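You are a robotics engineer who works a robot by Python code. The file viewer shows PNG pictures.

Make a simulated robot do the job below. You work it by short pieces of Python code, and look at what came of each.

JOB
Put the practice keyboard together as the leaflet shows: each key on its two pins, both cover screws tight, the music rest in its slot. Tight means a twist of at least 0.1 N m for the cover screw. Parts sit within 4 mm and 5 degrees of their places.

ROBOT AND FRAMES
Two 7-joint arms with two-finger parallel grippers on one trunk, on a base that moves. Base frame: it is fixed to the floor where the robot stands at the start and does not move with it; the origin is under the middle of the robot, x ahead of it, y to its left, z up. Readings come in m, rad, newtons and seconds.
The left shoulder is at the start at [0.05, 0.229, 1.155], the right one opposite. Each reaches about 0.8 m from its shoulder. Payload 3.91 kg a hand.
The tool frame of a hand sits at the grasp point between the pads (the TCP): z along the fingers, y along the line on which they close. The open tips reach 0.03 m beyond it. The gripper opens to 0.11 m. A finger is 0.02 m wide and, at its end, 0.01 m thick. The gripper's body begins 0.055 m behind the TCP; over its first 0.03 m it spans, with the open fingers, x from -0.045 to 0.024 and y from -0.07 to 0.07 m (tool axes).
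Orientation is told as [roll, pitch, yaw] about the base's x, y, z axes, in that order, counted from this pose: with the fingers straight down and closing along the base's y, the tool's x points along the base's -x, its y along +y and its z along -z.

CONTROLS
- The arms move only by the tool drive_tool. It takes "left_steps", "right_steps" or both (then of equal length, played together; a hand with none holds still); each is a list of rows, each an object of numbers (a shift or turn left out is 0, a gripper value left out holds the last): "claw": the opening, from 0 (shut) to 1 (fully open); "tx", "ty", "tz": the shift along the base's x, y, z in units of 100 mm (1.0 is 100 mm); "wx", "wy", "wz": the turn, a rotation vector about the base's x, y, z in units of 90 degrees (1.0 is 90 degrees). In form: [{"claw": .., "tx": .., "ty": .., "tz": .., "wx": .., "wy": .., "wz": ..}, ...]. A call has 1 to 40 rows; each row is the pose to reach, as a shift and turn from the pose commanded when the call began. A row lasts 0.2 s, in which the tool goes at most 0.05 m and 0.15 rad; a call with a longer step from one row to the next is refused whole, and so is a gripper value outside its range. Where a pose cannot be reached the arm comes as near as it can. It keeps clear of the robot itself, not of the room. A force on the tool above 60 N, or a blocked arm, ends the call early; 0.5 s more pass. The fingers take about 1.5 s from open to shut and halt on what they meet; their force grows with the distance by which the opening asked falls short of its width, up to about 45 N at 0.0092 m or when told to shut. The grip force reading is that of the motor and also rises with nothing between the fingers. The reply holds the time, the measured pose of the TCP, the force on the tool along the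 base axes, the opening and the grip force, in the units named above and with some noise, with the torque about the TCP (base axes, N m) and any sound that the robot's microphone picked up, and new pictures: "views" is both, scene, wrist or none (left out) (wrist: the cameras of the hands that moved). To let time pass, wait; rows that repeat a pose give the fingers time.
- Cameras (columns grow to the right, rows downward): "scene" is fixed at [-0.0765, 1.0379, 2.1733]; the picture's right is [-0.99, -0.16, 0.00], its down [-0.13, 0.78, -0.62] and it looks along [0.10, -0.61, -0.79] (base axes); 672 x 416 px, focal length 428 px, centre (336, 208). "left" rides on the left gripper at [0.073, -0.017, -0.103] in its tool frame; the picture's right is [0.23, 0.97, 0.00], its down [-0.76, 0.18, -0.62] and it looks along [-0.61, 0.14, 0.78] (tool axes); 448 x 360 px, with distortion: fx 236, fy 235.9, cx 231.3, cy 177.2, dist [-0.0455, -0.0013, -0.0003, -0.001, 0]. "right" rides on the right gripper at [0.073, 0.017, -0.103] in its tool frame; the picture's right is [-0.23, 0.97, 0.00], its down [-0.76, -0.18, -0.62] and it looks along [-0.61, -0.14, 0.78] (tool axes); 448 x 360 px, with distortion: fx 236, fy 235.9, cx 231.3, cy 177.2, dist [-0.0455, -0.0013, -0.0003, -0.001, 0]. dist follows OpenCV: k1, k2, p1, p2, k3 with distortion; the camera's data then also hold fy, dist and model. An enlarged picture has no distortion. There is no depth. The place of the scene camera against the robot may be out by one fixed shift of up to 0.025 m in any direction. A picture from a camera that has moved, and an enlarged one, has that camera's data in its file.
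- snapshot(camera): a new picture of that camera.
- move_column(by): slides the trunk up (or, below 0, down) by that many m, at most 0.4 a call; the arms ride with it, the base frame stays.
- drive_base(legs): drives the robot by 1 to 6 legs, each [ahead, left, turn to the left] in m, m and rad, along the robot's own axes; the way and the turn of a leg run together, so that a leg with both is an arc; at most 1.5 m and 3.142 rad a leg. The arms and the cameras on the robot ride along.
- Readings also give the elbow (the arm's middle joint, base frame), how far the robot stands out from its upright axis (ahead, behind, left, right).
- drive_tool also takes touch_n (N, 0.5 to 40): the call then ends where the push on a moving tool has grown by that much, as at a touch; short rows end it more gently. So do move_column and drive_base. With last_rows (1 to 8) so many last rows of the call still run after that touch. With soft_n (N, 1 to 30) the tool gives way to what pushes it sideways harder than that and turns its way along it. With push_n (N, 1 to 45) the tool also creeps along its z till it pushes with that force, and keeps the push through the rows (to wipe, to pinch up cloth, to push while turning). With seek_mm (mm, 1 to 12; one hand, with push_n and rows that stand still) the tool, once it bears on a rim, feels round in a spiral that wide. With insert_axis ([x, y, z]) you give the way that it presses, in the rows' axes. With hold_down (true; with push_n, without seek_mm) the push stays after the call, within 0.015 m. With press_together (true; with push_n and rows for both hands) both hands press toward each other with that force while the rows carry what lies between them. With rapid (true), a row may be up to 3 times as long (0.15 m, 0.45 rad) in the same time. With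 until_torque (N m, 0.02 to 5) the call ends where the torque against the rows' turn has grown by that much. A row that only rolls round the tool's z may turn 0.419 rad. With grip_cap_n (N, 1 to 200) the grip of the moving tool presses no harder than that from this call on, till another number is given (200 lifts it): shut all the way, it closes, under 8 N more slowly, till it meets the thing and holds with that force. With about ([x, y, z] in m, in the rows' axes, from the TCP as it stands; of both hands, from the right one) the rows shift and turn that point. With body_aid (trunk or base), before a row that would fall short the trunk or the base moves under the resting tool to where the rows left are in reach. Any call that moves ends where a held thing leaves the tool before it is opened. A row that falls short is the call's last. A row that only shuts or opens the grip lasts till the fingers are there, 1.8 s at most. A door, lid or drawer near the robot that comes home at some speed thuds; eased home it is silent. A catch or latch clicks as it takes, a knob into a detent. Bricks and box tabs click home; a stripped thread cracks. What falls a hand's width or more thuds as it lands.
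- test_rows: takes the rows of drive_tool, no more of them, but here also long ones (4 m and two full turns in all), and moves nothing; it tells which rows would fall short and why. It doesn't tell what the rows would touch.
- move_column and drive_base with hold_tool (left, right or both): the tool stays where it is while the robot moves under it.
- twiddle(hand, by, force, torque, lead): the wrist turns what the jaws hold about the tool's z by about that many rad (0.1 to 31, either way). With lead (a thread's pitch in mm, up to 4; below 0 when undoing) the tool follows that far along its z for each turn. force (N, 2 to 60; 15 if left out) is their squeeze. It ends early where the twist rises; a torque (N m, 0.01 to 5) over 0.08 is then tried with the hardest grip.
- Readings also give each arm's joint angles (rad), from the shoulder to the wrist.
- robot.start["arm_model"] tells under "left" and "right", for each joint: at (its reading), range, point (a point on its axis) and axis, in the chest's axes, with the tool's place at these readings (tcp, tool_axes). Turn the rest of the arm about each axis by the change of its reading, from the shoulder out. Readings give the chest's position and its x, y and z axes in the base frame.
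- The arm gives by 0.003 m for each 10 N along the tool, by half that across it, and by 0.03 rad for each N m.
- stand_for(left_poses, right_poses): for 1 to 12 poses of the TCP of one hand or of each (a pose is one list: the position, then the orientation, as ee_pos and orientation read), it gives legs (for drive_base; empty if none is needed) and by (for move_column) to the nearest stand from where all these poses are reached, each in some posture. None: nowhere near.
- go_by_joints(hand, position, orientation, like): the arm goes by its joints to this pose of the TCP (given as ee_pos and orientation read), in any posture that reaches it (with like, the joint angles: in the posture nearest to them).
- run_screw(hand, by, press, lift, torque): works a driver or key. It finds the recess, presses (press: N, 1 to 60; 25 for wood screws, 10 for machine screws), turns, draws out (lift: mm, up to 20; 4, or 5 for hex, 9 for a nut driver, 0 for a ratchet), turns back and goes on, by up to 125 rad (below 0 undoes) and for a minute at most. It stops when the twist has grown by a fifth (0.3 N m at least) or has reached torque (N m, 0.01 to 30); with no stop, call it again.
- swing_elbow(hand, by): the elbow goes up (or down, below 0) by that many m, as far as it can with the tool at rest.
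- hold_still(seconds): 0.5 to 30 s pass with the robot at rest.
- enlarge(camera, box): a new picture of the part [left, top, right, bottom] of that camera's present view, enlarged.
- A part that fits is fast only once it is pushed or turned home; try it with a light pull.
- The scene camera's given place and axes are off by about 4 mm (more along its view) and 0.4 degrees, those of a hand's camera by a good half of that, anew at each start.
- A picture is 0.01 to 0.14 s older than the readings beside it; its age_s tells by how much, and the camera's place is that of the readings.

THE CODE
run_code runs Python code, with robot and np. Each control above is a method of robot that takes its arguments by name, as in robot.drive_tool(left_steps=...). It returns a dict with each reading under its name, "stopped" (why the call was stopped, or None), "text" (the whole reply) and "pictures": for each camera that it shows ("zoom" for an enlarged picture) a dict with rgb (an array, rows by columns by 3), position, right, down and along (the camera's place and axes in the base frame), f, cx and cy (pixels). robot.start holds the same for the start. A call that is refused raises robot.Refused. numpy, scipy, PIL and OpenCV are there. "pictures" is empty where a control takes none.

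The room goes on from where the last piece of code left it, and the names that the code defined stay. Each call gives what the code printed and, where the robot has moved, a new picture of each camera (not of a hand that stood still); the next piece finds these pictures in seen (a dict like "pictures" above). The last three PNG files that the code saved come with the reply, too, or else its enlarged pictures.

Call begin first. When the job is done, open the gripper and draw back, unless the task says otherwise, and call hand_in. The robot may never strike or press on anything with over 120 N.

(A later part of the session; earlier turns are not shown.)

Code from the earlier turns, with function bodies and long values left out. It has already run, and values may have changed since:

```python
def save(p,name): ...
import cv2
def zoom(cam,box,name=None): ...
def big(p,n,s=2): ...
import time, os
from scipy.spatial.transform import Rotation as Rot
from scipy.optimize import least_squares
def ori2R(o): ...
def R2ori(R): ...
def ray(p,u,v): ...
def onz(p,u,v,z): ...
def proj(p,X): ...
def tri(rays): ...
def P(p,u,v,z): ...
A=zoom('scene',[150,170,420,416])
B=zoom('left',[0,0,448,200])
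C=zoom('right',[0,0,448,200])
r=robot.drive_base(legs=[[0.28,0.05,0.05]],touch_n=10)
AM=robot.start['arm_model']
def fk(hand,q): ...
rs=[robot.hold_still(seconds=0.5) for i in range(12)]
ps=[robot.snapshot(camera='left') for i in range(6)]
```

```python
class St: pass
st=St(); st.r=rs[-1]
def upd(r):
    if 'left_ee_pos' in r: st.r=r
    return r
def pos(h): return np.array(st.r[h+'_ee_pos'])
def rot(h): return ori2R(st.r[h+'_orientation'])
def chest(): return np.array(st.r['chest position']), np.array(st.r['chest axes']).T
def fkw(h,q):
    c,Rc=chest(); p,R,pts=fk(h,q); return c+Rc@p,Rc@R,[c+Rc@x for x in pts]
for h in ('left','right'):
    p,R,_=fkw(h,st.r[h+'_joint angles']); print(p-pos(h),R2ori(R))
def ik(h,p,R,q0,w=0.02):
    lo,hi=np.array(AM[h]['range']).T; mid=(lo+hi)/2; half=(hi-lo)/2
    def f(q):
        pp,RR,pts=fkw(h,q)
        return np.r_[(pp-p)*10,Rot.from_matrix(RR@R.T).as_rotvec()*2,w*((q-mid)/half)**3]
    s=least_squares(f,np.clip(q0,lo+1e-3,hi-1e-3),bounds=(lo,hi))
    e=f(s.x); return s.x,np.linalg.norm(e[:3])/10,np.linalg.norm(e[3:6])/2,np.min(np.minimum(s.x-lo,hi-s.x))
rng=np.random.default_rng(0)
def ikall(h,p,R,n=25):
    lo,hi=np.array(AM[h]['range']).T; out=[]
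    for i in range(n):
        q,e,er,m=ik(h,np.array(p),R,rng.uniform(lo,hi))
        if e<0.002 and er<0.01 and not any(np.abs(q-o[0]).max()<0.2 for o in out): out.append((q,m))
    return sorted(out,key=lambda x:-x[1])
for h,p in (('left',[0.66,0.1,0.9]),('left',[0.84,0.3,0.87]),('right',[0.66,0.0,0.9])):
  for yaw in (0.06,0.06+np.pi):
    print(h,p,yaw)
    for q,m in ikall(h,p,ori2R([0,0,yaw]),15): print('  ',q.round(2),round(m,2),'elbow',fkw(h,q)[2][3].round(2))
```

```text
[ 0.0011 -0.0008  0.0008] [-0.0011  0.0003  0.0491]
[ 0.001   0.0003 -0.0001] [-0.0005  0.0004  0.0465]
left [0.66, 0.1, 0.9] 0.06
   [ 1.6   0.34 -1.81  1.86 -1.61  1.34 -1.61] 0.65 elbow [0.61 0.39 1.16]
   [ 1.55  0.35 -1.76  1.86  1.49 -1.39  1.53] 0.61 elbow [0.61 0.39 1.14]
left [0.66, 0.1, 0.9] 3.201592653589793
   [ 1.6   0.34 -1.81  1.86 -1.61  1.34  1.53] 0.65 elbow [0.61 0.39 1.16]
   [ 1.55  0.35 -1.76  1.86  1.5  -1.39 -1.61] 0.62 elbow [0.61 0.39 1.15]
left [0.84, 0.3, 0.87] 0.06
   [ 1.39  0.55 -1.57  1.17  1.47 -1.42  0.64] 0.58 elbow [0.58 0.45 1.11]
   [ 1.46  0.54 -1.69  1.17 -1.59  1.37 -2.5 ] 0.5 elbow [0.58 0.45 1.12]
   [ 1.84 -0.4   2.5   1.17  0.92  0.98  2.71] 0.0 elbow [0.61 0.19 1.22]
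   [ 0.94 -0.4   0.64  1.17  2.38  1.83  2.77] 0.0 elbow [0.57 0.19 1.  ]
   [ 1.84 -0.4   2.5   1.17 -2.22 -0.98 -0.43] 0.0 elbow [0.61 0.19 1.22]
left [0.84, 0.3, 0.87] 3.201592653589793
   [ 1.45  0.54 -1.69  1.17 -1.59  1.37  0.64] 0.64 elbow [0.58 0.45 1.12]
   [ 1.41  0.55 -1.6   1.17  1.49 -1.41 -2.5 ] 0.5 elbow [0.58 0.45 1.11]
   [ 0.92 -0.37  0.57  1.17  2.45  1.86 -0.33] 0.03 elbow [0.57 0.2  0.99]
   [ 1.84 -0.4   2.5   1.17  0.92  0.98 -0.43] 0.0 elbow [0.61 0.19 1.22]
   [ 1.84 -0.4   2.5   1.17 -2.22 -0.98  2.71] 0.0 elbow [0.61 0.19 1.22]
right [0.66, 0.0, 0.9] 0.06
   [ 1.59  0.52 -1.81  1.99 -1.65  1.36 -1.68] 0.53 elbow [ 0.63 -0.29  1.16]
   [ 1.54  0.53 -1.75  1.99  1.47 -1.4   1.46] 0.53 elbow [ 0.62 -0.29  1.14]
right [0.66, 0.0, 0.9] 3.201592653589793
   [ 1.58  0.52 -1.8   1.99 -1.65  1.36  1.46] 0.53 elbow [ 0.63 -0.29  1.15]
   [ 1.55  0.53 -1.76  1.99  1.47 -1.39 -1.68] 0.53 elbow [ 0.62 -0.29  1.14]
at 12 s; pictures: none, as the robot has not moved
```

```python
def rows_for(dp,rv,step=0.035,astep=0.12,claw=None,ease=True,hold=0):
    dp=np.array(dp,float); rv=np.array(rv,float)
    n=max(1,int(np.ceil(max(np.linalg.norm(dp)/step,np.linalg.norm(rv)/astep))))
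    rows=[]
    for i in range(1,n+1):
        s=i/n
        d=dict(tx=float(dp[0]*s*10),ty=float(dp[1]*s*10),tz=float(dp[2]*s*10),wx=float(rv[0]*s/(np.pi/2)),wy=float(rv[1]*s/(np.pi/2)),wz=float(rv[2]*s/(np.pi/2)))
        if claw is not None: d['claw']=float(claw)
        rows.append(d)
    rows+= [dict(rows[-1]) for i in range(hold)]
    return rows
def rel(h,dp=(0,0,0),rv=(0,0,0),step=0.035,astep=0.12,claw=None,hold=0,quiet=False,**kw):
    dp=np.array(dp,float); rv=np.array(rv,float)
    n=int(np.ceil(max(np.linalg.norm(dp)/step,np.linalg.norm(rv)/astep,1e-9)/(39-hold)))
    for i in range(n):
        r=upd(robot.drive_tool(**{h+'_steps':rows_for(dp/n,rv/n,step,astep,claw,hold=hold)},**kw))
        if r['stopped']:
            if not quiet: print('STOPPED',r['stopped'])
            break
    return r
def goto(h,p=None,R=None,turn=None,**kw):
    dp=np.zeros(3) if p is None else np.array(p)-pos(h)
    rv=np.zeros(3)
    if R is not None:
        R=np.array(R); R=ori2R(R) if R.ndim==1 else R
        rv=Rot.from_matrix(R@rot(h).T).as_rotvec(); a=np.linalg.norm(rv)
        if a>2.0:  # pick the way that keeps joint 7 in range
            q7=st.r[h+'_joint angles'][6]; ax=fkw(h,st.r[h+'_joint angles']); 
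            q=np.array(st.r[h+'_joint angles']); q2=q.copy(); q2[6]+=0.1
            w=Rot.from_matrix(fkw(h,q2)[1]@fkw(h,q)[1].T).as_rotvec()/0.1
            rv2=rv/a*(a-2*np.pi)
            if abs(q7+rv2@w)<abs(q7+rv@w): rv=rv2
    r=rel(h,dp,rv,**kw)
    if p is not None and np.linalg.norm(pos(h)-p)>0.004 and not r['stopped']: print('SHORT',pos(h)-p, r['text'].split('\n')[0])
    return r
def show(h):
    r=st.r; print(h,'pos',r[h+'_ee_pos'],'ori',r[h+'_orientation'],'F',r[h+'_ft_force'],'M',r[h+'_moment'],'open',r[h+'_opening'],'grip',r[h+'_grasp_force'],'q',r[h+'_joint angles'])
def extra(r):
    keys=[k for k in r if k not in('text','pictures')]
    for l in r['text'].split('\n'):
        if not any(l.startswith(k+':') for k in robot.start if k!='stopped'): print('  >',l)
goto('right',[0.66,-0.25,1.10]); show('right')
r=upd(robot.go_by_joints(hand='left',position=[0.66,0.30,1.08],orientation=[0,0,0.06-np.pi],like=[1.8,0.6,-1.6,1.9,-1.5,1.7,1.2])); extra(r); show('left')
```

```text
right pos [0.6599, -0.2487, 1.0997] ori [0.002, 0.0, 0.05] F [0.1, -0.2, -0.3] M [0.01, -0.01, -0.02] open 0.1102 grip 0.1 q [1.937, 1.265, -1.527, 2.026, -1.288, 1.869, -2.334]
left pos [0.661, 0.3, 1.0789] ori [-0.001, 0.0, -3.078] F [0.2, -1.0, -0.9] M [0.03, -0.01, 0.03] open 0.1099 grip 0.0 q [1.874, 0.962, -1.55, 2.005, -1.299, 1.74, 1.082]
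at 19 s; pictures: scene, right, left
```

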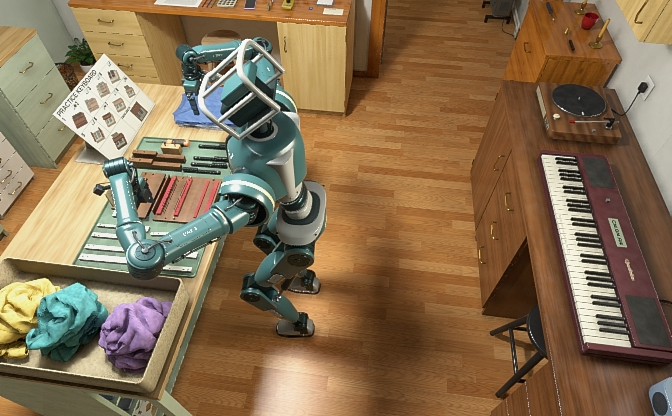

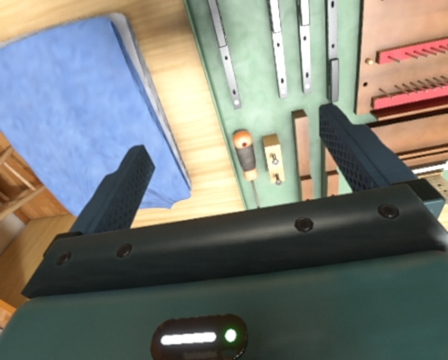

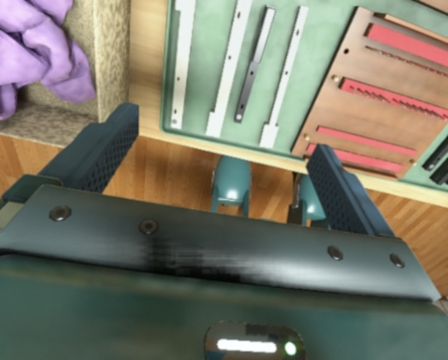

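```python
def hires(cam,box=(0,0,448,215),s=3):
    W,H=(672,416) if cam=='scene' else (448,358)
    l,t,r_,b=box; tw,th=W/s,H/s
    nx=max(1,int(np.ceil((r_-l-2)/(tw-4)))); ny=max(1,int(np.ceil((b-t-2)/(th-4))))
    tiles=[]
    for y in (np.linspace(t,b-th,ny) if ny>1 else [max(0,(t+b-th)/2)]):
        for x in (np.linspace(l,r_-tw,nx) if nx>1 else [min(W-tw,max(0,(l+r_-tw)/2))]):
            tiles.append(zoom(cam,[float(x),float(y),float(x+tw),float(y+th)]))
    f=np.median([p['f'] for p in tiles])
    x0=min(-p['cx']/p['f'] for p in tiles); x1=max((p['rgb'].shape[1]-1-p['cx'])/p['f'] for p in tiles)
    y0=min(-p['cy']/p['f'] for p in tiles); y1=max((p['rgb'].shape[0]-1-p['cy'])/p['f'] for p in tiles)
    Wo,Ho=int((x1-x0)*f),int((y1-y0)*f); cx,cy=-x0*f,-y0*f
    acc=np.zeros((Ho,Wo,3),np.float32); wa=np.zeros((Ho,Wo),np.float32)
    for p in tiles:
        k=f/p['f']; M=np.array([[k,0,cx-k*p['cx']],[0,k,cy-k*p['cy']]])
        h,w=p['rgb'].shape[:2]
        wt=np.minimum.outer(np.minimum(np.arange(h),np.arange(h)[::-1]),np.minimum(np.arange(w),np.arange(w)[::-1])).astype(np.float32).clip(0,12)+1e-3
        wi=cv2.warpAffine(wt,M,(Wo,Ho))
        acc+=cv2.warpAffine(p['rgb'].astype(np.float32),M,(Wo,Ho),flags=cv2.INTER_CUBIC,borderMode=cv2.BORDER_REPLICATE)*wi[...,None]; wa+=wi
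    out={k:np.array(tiles[0][k]) for k in ('position','right','down','along')}
    out.update(f=f,cx=cx,cy=cy,rgb=(acc/np.maximum(wa,1e-6)[...,None]).clip(0,255).astype(np.uint8),cam=cam)
    if cam!='scene': out.update(tp=pos(cam).copy(),tR=rot(cam).copy(),opening=st.r[cam+'_opening'],q=list(st.r[cam+'_joint angles']))
    out['tiles']=[(p['f'],p['cx'],p['cy'],p['along']) for p in tiles]
    return out
YAW=0.06
goto('left',[0.70,0.06,0.99],[0,0,YAW+np.pi]); show('left')
t=time.time(); V={}; V['L1']=hires('left'); print(time.time()-t); print(V['L1']['tiles'],V['L1']['rgb'].shape); save(V['L1'],'a.png')
```

```text
left pos [0.6974, 0.0605, 0.9896] ori [-0.003, -0.001, -3.078] F [0.4, -0.1, -0.8] M [0.01, -0.02, -0.01] open 0.1099 grip 0.1 q [1.693, 0.209, -1.641, 1.639, -1.452, 1.524, 1.435]
6.945204019546509
[(623.9, 666.4, 512.0, array([-0.5982, -0.1771, -0.7816])), (665.3, 391.9, 522.1, array([-0.5982, -0.1771, -0.7816])), (666.7, 97.7, 522.5, array([-0.5982, -0.1771, -0.7816])), (628.0, -180.9, 513.3, array([-0.5982, -0.1771, -0.7816])), (653.1, 676.1, 243.2, array([-0.5982, -0.1771, -0.7816])), (696.2, 395.7, 245.0, array([-0.5982, -0.1771, -0.7816])), (696.6, 95.5, 244.9, array([-0.5982, -0.1771, -0.7816])), (656.1, -188.5, 243.3, array([-0.5982, -0.1771, -0.7816]))] (657, 1366, 3)
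at 21 s; pictures: scene, left, a.png
```

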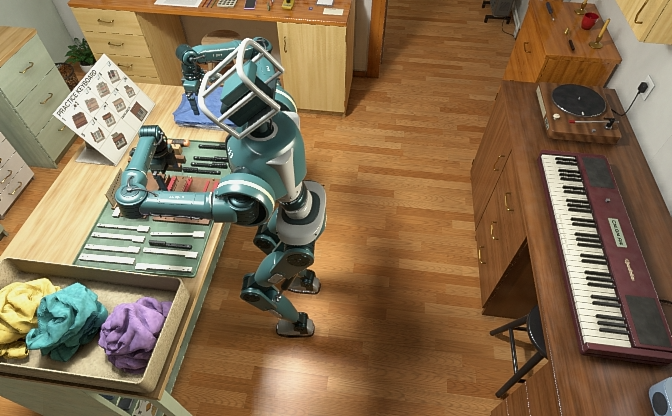

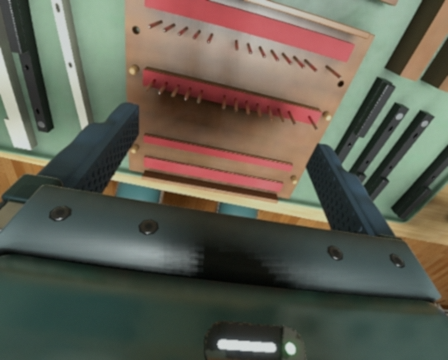

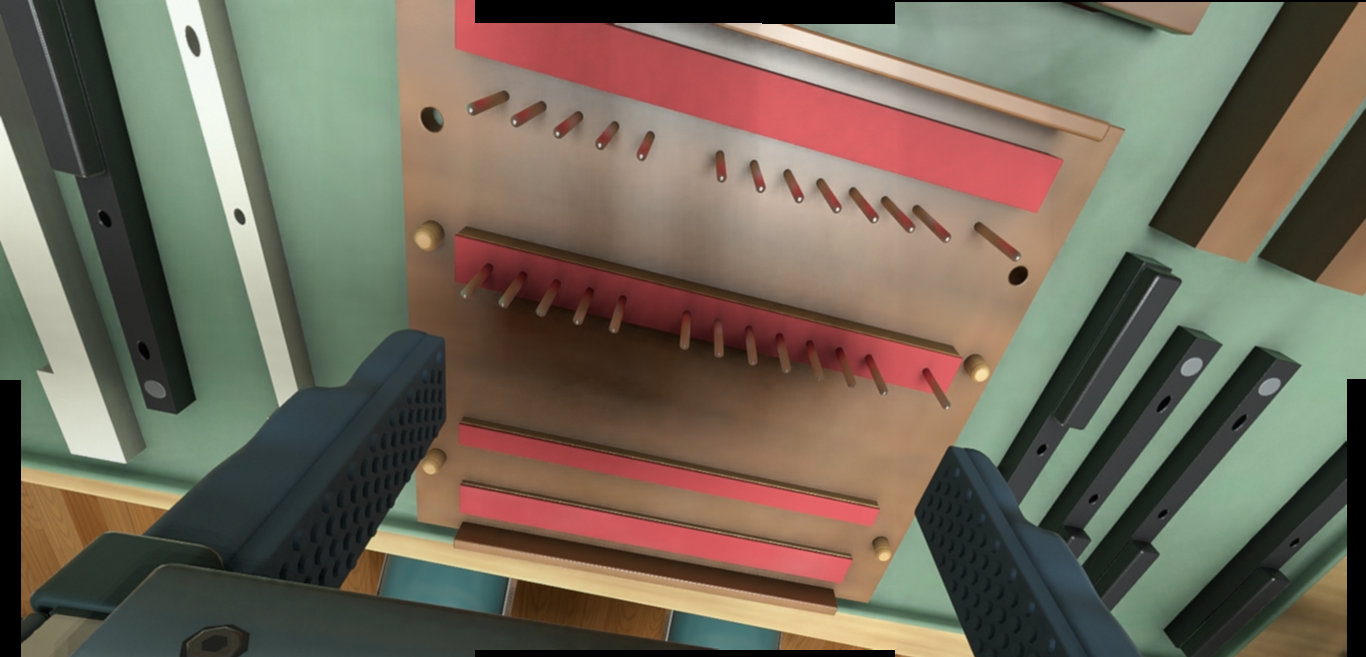

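```python
goto('left',[0.68,0.075,0.985],[0,0,YAW+np.pi/2]); show('left'); V['L2']=hires('left'); save(V['L2'],'a.png')
goto('left',[0.63,0.07,0.985],[0,0,YAW]); show('left'); V['L3']=hires('left'); save(V['L3'],'b.png')
goto('left',[0.67,0.04,0.985],[0,0,YAW-np.pi/2*0.7]); show('left'); V['L4']=hires('left'); save(V['L4'],'c.png')
```

```text
left pos [0.6816, 0.0739, 0.9863] ori [0.003, 0.003, 1.624] F [-0.2, 0.4, 0.0] M [0.02, -0.01, -0.02] open 0.1099 grip 0.0 q [1.642, 0.274, -1.592, 1.742, -1.499, 1.555, -0.099]
left pos [0.6308, 0.0705, 0.9847] ori [0.0, -0.006, 0.06] F [-1.1, 0.1, 1.0] M [0.0, 0.0, -0.04] open 0.1099 grip 0.1 q [1.618, 0.281, -1.567, 1.927, -1.527, 1.573, -1.487]
left pos [0.6693, 0.0393, 0.9858] ori [-0.002, 0.003, -1.042] F [-0.2, -0.2, 0.6] M [0.02, 0.01, 0.01] open 0.1099 grip 0.2 q [1.599, 0.169, -1.55, 1.703, -1.538, 1.593, -2.698]
at 30 s; pictures: scene, left, a.png, b.png, c.png
```

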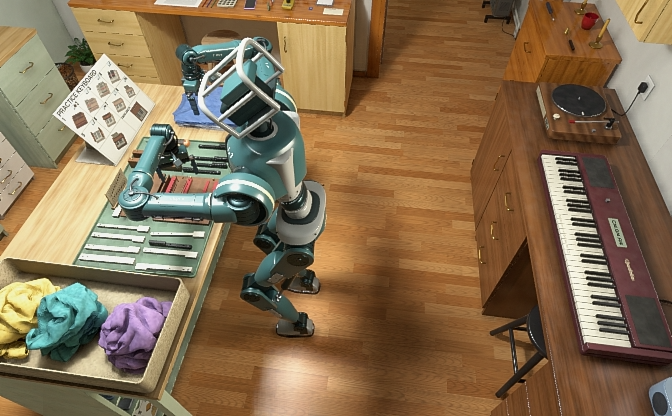

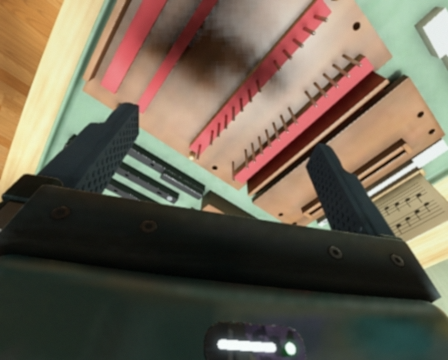

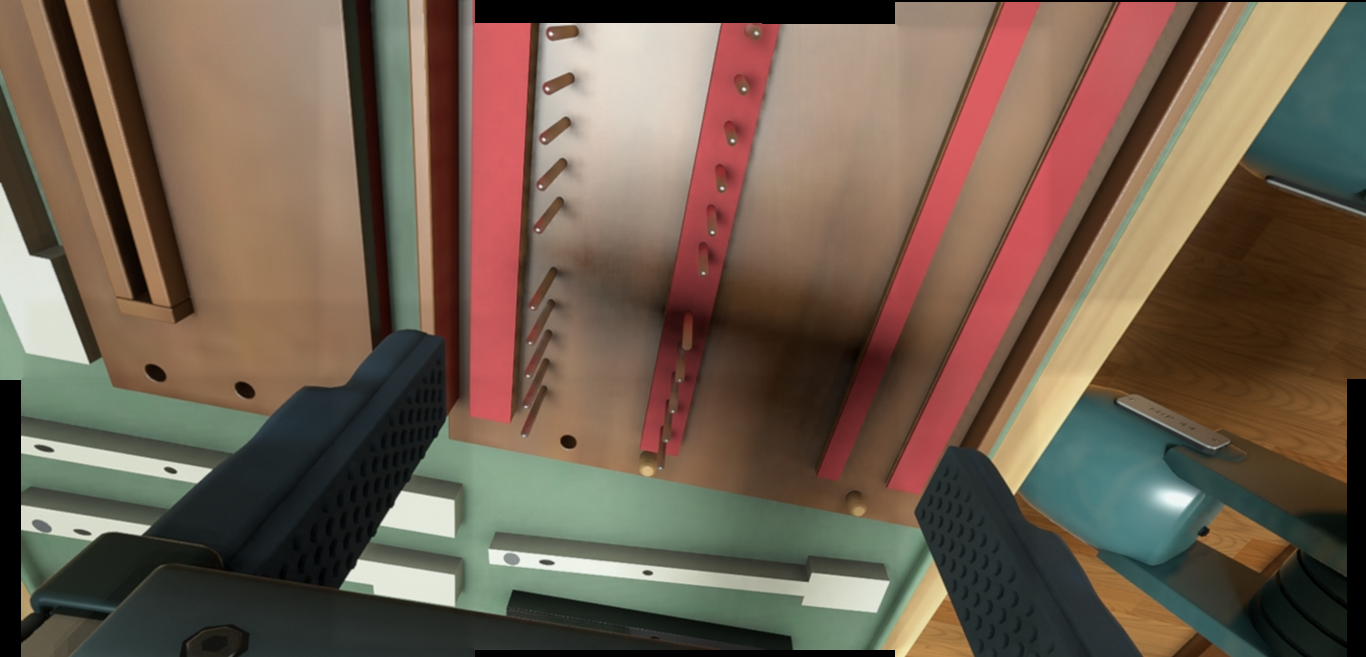

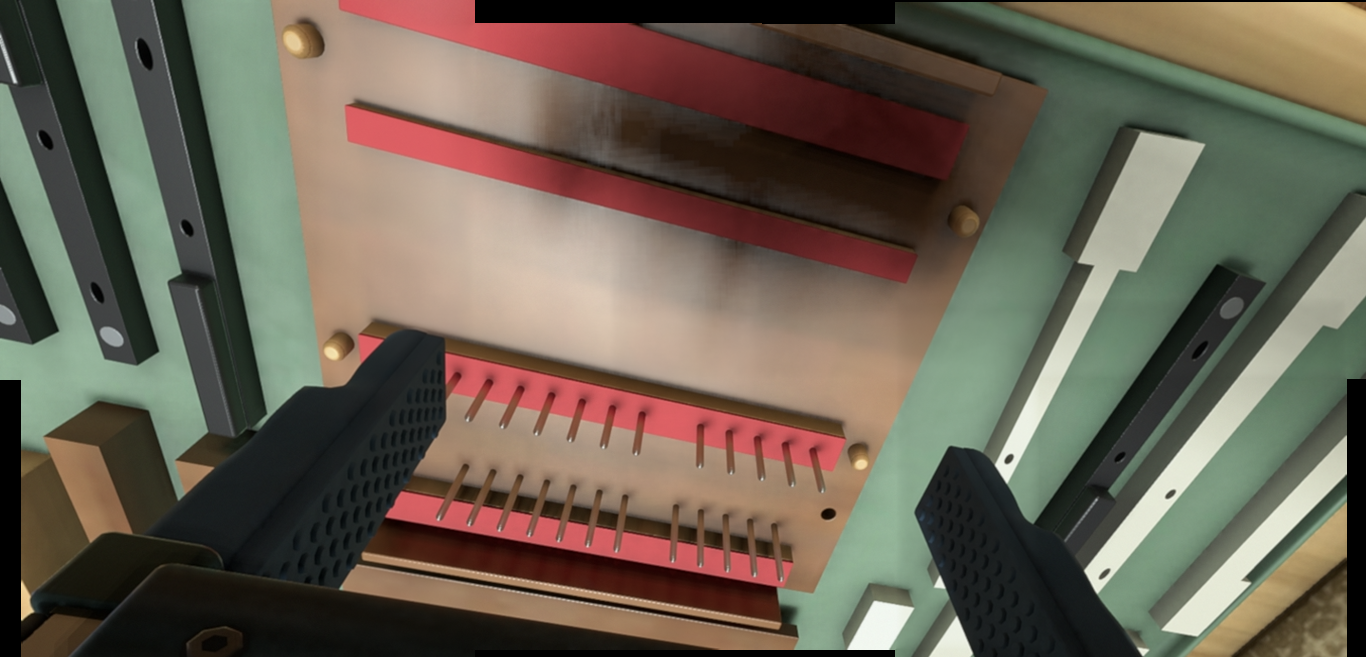

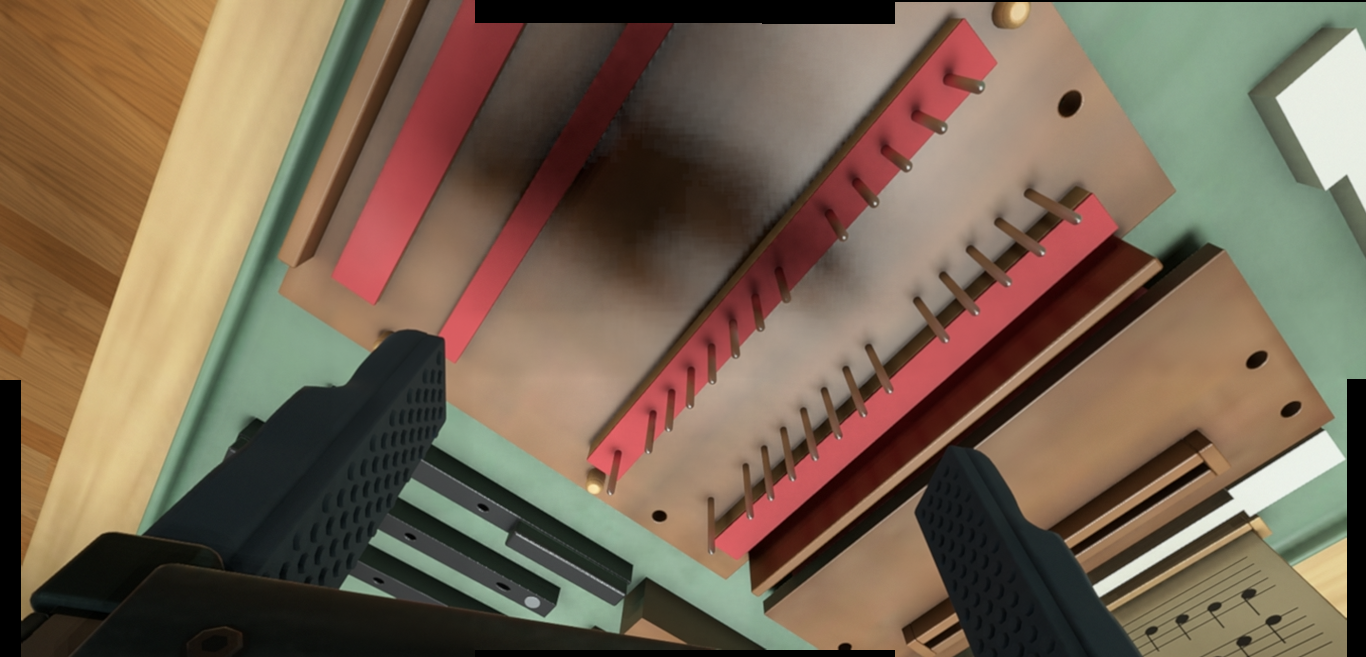

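```python
obs={
'L1':dict(holeL=(432,119),holeR=(1018,275),bfFL=(455,48),bfFR=(1038,212),bfBR=(1062,160),balBL=(456,235),balFL=(455,279),balBR=(961,358),mBL=(460,423),mFL=(459,443),mBR=(879,509),mFR=(873,526),fBL=(461,486),fFL=(460,515),fBR=(852,559),fFR=(842,584),BR=(1124,129),FL=(417,521),FR=(869,602),g1=(472,109),g13=(1018,257),b1=(464,294),b13=(947,406),dBL=(427,237),dBR=(979,372),dFL=(431,464),dFR=(883,552),g6=(721,178),b6=(684,346)),
'L2':dict(holeL=(568,442),bfBL=(470,417),bfFL=(510,422),mBL=(817,475),mFL=(837,480),fBL=(889,486),BL=(449,437),balBL=(640,450),balFL=(678,456),g1=(523,435),b1=(661,466),dBL=(647,469),dFL=(857,509),g6=(537,231),b6=(703,272)),
'L3':dict(holeL=(828,514),mFR=(345,105),mBR=(348,141),mFL=(917,254),mBL=(908,283),fFL=(967,124),fBL=(947,180),fBR=(340,9),FL=(1047,90),balFL=(846,438),balBL=(834,470),balFR=(359,335),BL=(812,593),b1=(823,490),g1=(781,579),dBL=(861,463),dBR=(333,351),dFL=(966,224),dFR=(295,41),g6=(617,549),b6=(636,452)),
'L4':dict(holeL=(1070,103),holeR=(659,516),balFL=(963,19),balBL=(997,63),bfFL=(1092,194),bfBL=(1118,229),bfFR=(717,545),bfBR=(737,559),fFR=(332,274),fBR=(376,305),mBR=(456,363),BL=(1176,190),BR=(727,579),FR=(279,292),b1=(980,88),g1=(1078,219),b13=(611,491),g13=(711,551),dBL=(1016,15),dBR=(593,487),balFR=(587,459),g6=(890,389),b6=(787,299))}
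# camera in tool frame
def camT(p): 
    Rc=np.c_[p['right'],p['down'],p['along']]; return p['tR'].T@(p['position']-p['tp']), p['tR'].T@Rc
for k in V: print(camT(V[k])[0],camT(V[k])[1].T.ravel())
def orth(M):
    U,_,Vt=np.linalg.svd(M); return U@Vt
CAM0={'left':(np.mean([camT(V[k])[0] for k in V],0),orth(np.mean([camT(V[k])[1] for k in V],0)))}
names=sorted({n for o in obs.values() for n in o}); vs=list(obs)
X0=np.array([tri([ray(V[v],*obs[v][n]) for v in vs if n in obs[v]])[0] for n in names])
def rv2R(v): return Rot.from_rotvec(v).as_matrix()
def pin(p,c,Rc,X):
    Y=(np.atleast_2d(X)-c)@Rc; return np.c_[p['cx']+p['f']*Y[:,0]/Y[:,2],p['cy']+p['f']*Y[:,1]/Y[:,2]]
def f(x):
    dc=x[:6]; dv=x[6:6+6*len(vs)].reshape(-1,6); X=x[6+6*len(vs):].reshape(-1,3); res=[dc[:3]/0.002,dc[3:]/0.004]
    for i,v in enumerate(vs):
        p=V[v]; tp=p['tp']+dv[i,:3]; tR=rv2R(dv[i,3:])@p['tR']
        c=tp+tR@(CAM0['left'][0]+dc[:3]); Rc=tR@rv2R(dc[3:])@CAM0['left'][1]
        ns=list(obs[v]); res.append(((pin(p,c,Rc,X[[names.index(n) for n in ns]])-np.array([obs[v][n] for n in ns]))/0.7).ravel())
        res+= [dv[i,:3]/0.0006,dv[i,3:]/0.002]
    return np.concatenate(res)
s=least_squares(f,np.r_[np.zeros(6+6*len(vs)),X0.ravel()],x_scale=1e-3,loss='soft_l1')
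print(np.sqrt(np.mean(s.fun**2)),np.abs(s.fun).max()); print(s.x[:6]); print(s.x[6:6+24].reshape(-1,6))
XW=dict(zip(names,s.x[30:].reshape(-1,3)))
ey=(XW['holeL']-XW['holeR'])+(XW['mBL']-XW['mBR'])+(XW['fBL']-XW['fBR']); ey/=np.linalg.norm(ey); yw=np.arctan2(-ey[0],ey[1]); print('yaw',yw,ey)
Rf=rv2R([0,0,yw]); O=(XW['FL']+XW['FR']+XW['BL']+XW['BR'])/4; print(O)
for n in names: print(n,((XW[n]-O)@Rf*1000).round(1))
```

```text
[ 0.0724 -0.0167 -0.104 ] [ 0.2254  0.9743 -0.0006 -0.7618  0.1759 -0.6236 -0.6075  0.1411  0.7818]
[ 0.0711 -0.0169 -0.1028] [ 0.2288  0.9735  0.0005 -0.7612  0.1791 -0.6233 -0.6068  0.1422  0.782 ]
[ 0.0742 -0.0156 -0.1043] [ 0.2273  0.9738 -0.0009 -0.7616  0.1772 -0.6231 -0.6069  0.1423  0.7821]
[ 0.0751 -0.0168 -0.1027] [ 0.2285  0.9735  0.0013 -0.7605  0.1794 -0.624  -0.6078  0.1416  0.7814]
0.8624515869859072 4.005953243428654
[-0.0013  0.0013 -0.     -0.0003 -0.001  -0.0002]
[[ 0.     -0.0008  0.0008 -0.0009  0.0003  0.0004]
 [ 0.0002  0.0008 -0.0004  0.0007 -0.0012 -0.0015]
 [-0.0001 -0.0003 -0.0002  0.0002  0.001  -0.0001]
 [-0.0001  0.0003  0.0001 -0.      0.0001  0.001 ]]
yaw 0.057465474402748844 [-0.0574  0.9983  0.0041]
[0.6635 0.0485 0.8408]
BL [110.2 115.4  -0.9]
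BR [ 109.6 -114.     0.6]
FL [-109.1  114.5    1.6]
FR [-110.6 -116.    -1.3]
b1 [21.9 82.5 42.9]
b13 [ 21.8 -81.9  42.4]
b6 [21.7 12.1 43.1]
balBL [29.5 94.  13.9]
balBR [  20.  -107.6  -16.8]
balFL [14.1 94.  13.1]
balFR [ 13.4 -92.1  15.6]
bfBL [96.8 93.3 15.8]
bfBR [ 97.4 -93.4  12.9]
bfFL [81.8 93.7 13.9]
bfFR [ 82.6 -91.4  17.5]
dBL [ 25.3 104.6  10.6]
dBR [  24.9 -104.6   10. ]
dFL [-69.6 105.2   9.1]
dFR [ -69.8 -105.2    8.6]
fBL [-80.   93.3   6.8]
fBR [-79.9 -93.3   5.4]
fFL [-95.6  92.7   7.8]
fFR [-96.6 -93.5   4.9]
g1 [71.7 82.5 38.9]
g13 [ 71.7 -82.4  38. ]
g6 [71.4 12.4 39.1]
holeL [ 59.7 105.2   1. ]
holeR [  59.8 -105.     0. ]
mBL [-47.   93.8   7.9]
mBR [-47.1 -93.2   8. ]
mFL [-56.7  93.9   7.8]
mFR [-56.6 -93.3   8. ]
at 30 s; pictures: none, as the robot has not moved
```

```python
obs['L1'].pop('balBR',None)
names=sorted({n for o in obs.values() for n in o if sum(n in o2 for o2 in obs.values())>1}); 
obs={v:{n:x for n,x in o.items() if n in names} for v,o in obs.items()}
X0=np.array([tri([ray(V[v],*obs[v][n]) for v in vs if n in obs[v]])[0] for n in names])
def run(mode,sp,sr):
    def f(x):
        dc=x[:6]; dv=x[6:6+6*len(vs)].reshape(-1,6); X=x[6+6*len(vs):].reshape(-1,3); res=[dc[:3]/0.002,dc[3:]/0.004]
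        for i,v in enumerate(vs):
            p=V[v]
            if mode=='tool':
                tp=p['tp']+dv[i,:3]; tR=rv2R(dv[i,3:])@p['tR']; c=tp+tR@(CAM0['left'][0]+dc[:3]); Rc=tR@rv2R(dc[3:])@CAM0['left'][1]
            else:
                R1=rv2R(dv[i,3:])@orth(np.c_[p['right'],p['down'],p['along']]); tR=R1@CAM0['left'][1].T
                c=p['position']+dv[i,:3]+tR@dc[:3]; Rc=tR@rv2R(dc[3:])@CAM0['left'][1]
            ns=list(obs[v]); res.append(((pin(p,c,Rc,X[[names.index(n) for n in ns]])-np.array([obs[v][n] for n in ns]))/0.7).ravel())
            res+= [dv[i,:3]/sp,dv[i,3:]/sr]
        return np.concatenate(res)
    s=least_squares(f,np.r_[np.zeros(6+6*len(vs)),X0.ravel()],x_scale=1e-3,loss='soft_l1')
    print(mode,sp,s.cost,s.x[:6]*1000); print(s.x[6:30].reshape(-1,6)*1000); return s
for m in ('tool','cam'):
    run(m,1e-5,1e-5); s=run(m,0.001,0.002)
r=upd(robot.hold_still(seconds=0.5)); show('left'); print(V['L4']['tp'])
```

```text
tool 1e-05 143.7312958587098 [-1.0733  0.9195 -3.4667 -1.5228 -0.7725 -3.9105]
[[-0.0018 -0.0072  0.0016 -0.0009  0.0003  0.    ]
 [ 0.0043  0.0052  0.0022  0.0007 -0.0006 -0.0002]
 [-0.0018 -0.004  -0.0021 -0.0005  0.0003 -0.0001]
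 [-0.0005  0.0057 -0.0017  0.0007  0.0001  0.0003]]
tool 0.001 49.99145772314155 [-0.9522  1.2096 -0.0172 -0.3594 -1.0862 -0.2495]
[[ 0.0768 -0.8609  0.8287 -0.7419  0.1404  0.3974]
 [ 0.1832  0.9556 -0.5909  0.6845 -1.0624 -1.3819]
 [-0.2076 -0.2631 -0.2227  0.3629  0.9681 -0.0669]
 [-0.0536  0.2212  0.0884 -0.2753  0.0046  0.8995]]
cam 1e-05 74.93392295763223 [-1.1516  2.6574 -0.1256 -0.7337 -0.566  15.0057]
[[-0.0005  0.0005 -0.      0.0002  0.0002  0.0002]
 [ 0.0002 -0.0005 -0.0005 -0.0002 -0.0001 -0.0001]
 [-0.0005  0.0001 -0.0019 -0.      0.0003  0.0001]
 [ 0.0009 -0.0001  0.0024 -0.0002 -0.0004 -0.0001]]
cam 0.001 50.12425644528822 [-0.2457  1.1691  0.0004 -0.5469 -1.0283  0.1713]
[[ 0.3833  0.2392  0.3014 -0.3554  0.142   1.9143]
 [-0.7033  0.133  -0.1837  0.6215 -0.336  -2.1304]
 [ 0.0219 -0.177  -0.9489 -0.1789  1.0316  0.3249]
 [ 0.1993 -0.1938  0.7127 -0.2361 -0.4655 -0.29  ]]
left pos [0.6692, 0.0392, 0.9857] ori [0.001, 0.002, -1.038] F [-0.7, 0.0, -1.0] M [-0.01, -0.02, 0.03] open 0.1099 grip 0.0 q [1.599, 0.169, -1.55, 1.705, -1.539, 1.593, -2.695]
[0.6693 0.0393 0.9858]
at 30 s; pictures: scene
```

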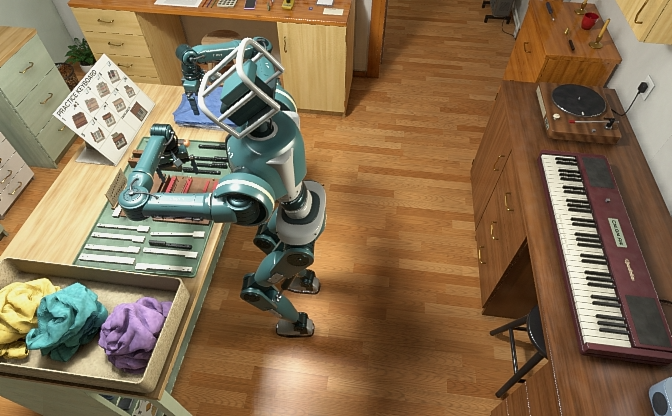

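```python
def settle(t=1.0): return upd(robot.hold_still(seconds=t))
W={}
W['L0']=hires('left')
for k,(p,o) in dict(L1=([0.62,0.06,1.02],[0,0,YAW]),L2=([0.62,0.07,0.95],[0,0,YAW+0.4]),L3=([0.67,0.08,1.02],[0,0,YAW+np.pi/2]),L4=([0.72,0.07,1.03],[0,0,YAW+np.pi]),L5=([0.68,0.10,0.94],[0,0,YAW+np.pi]),L6=([0.68,0.02,0.94],[0,0,YAW+np.pi]),L7=([0.72,0.12,1.0],[0.3,0.25,YAW+np.pi+0.6])).items():
    goto('left',p,o); settle(); show('left'); W[k]=hires('left'); print(camT(W[k])[0])
save(W['L4'],'a.png');save(W['L5'],'b.png');save(W['L7'],'c.png')
```

```text
left pos [0.6202, 0.0608, 1.019] ori [0.0, 0.001, 0.055] F [0.2, -0.6, 0.2] M [-0.01, 0.0, 0.0] open 0.1099 grip 0.1 q [1.67, 0.251, -1.504, 1.923, -1.449, 1.621, -1.459]
[ 0.0743 -0.0158 -0.1037]
left pos [0.6201, 0.0693, 0.9503] ori [0.001, 0.001, 0.462] F [0.7, -0.2, -0.2] M [0.0, -0.05, 0.03] open 0.1099 grip 0.1 q [1.573, 0.279, -1.639, 1.955, -1.593, 1.508, -1.052]
[ 0.0734 -0.0142 -0.104 ]
left pos [0.6699, 0.0802, 1.0199] ori [-0.002, 0.0, 1.632] F [-0.1, 0.0, 0.9] M [-0.05, -0.01, 0.0] open 0.1099 grip 0.1 q [1.709, 0.3, -1.56, 1.794, -1.433, 1.59, -0.065]
[ 0.0719 -0.015  -0.1029]
left pos [0.719, 0.0705, 1.0304] ori [0.001, 0.002, -3.083] F [-0.4, 0.6, 0.3] M [0.02, 0.01, 0.02] open 0.1099 grip 0.1 q [1.763, 0.223, -1.618, 1.564, -1.388, 1.567, 1.344]
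[ 0.0718 -0.0179 -0.1027]
left pos [0.6799, 0.1007, 0.9401] ori [0.002, -0.002, -3.082] F [-0.5, -0.3, -0.3] M [0.0, 0.03, -0.03] open 0.1099 grip 0.1 q [1.651, 0.344, -1.749, 1.801, -1.527, 1.407, 1.456]
[ 0.072  -0.0177 -0.1029]
left pos [0.6815, 0.0185, 0.9392] ori [0.002, -0.003, -3.082] F [-0.7, 0.0, 0.2] M [-0.01, -0.02, 0.0] open 0.1099 grip 0.0 q [1.628, 0.089, -1.723, 1.597, -1.513, 1.422, 1.508]
[ 0.0728 -0.0202 -0.1024]
left pos [0.7196, 0.121, 1.0027] ori [0.297, 0.248, -2.478] F [0.2, 1.3, 0.1] M [0.01, 0.02, 0.02] open 0.1099 grip 0.0 q [1.765, 0.483, -1.724, 1.988, -1.806, 1.318, 2.129]
[ 0.0722 -0.0183 -0.1029]
at 50 s; pictures: scene, left, a.png, b.png, c.png
```

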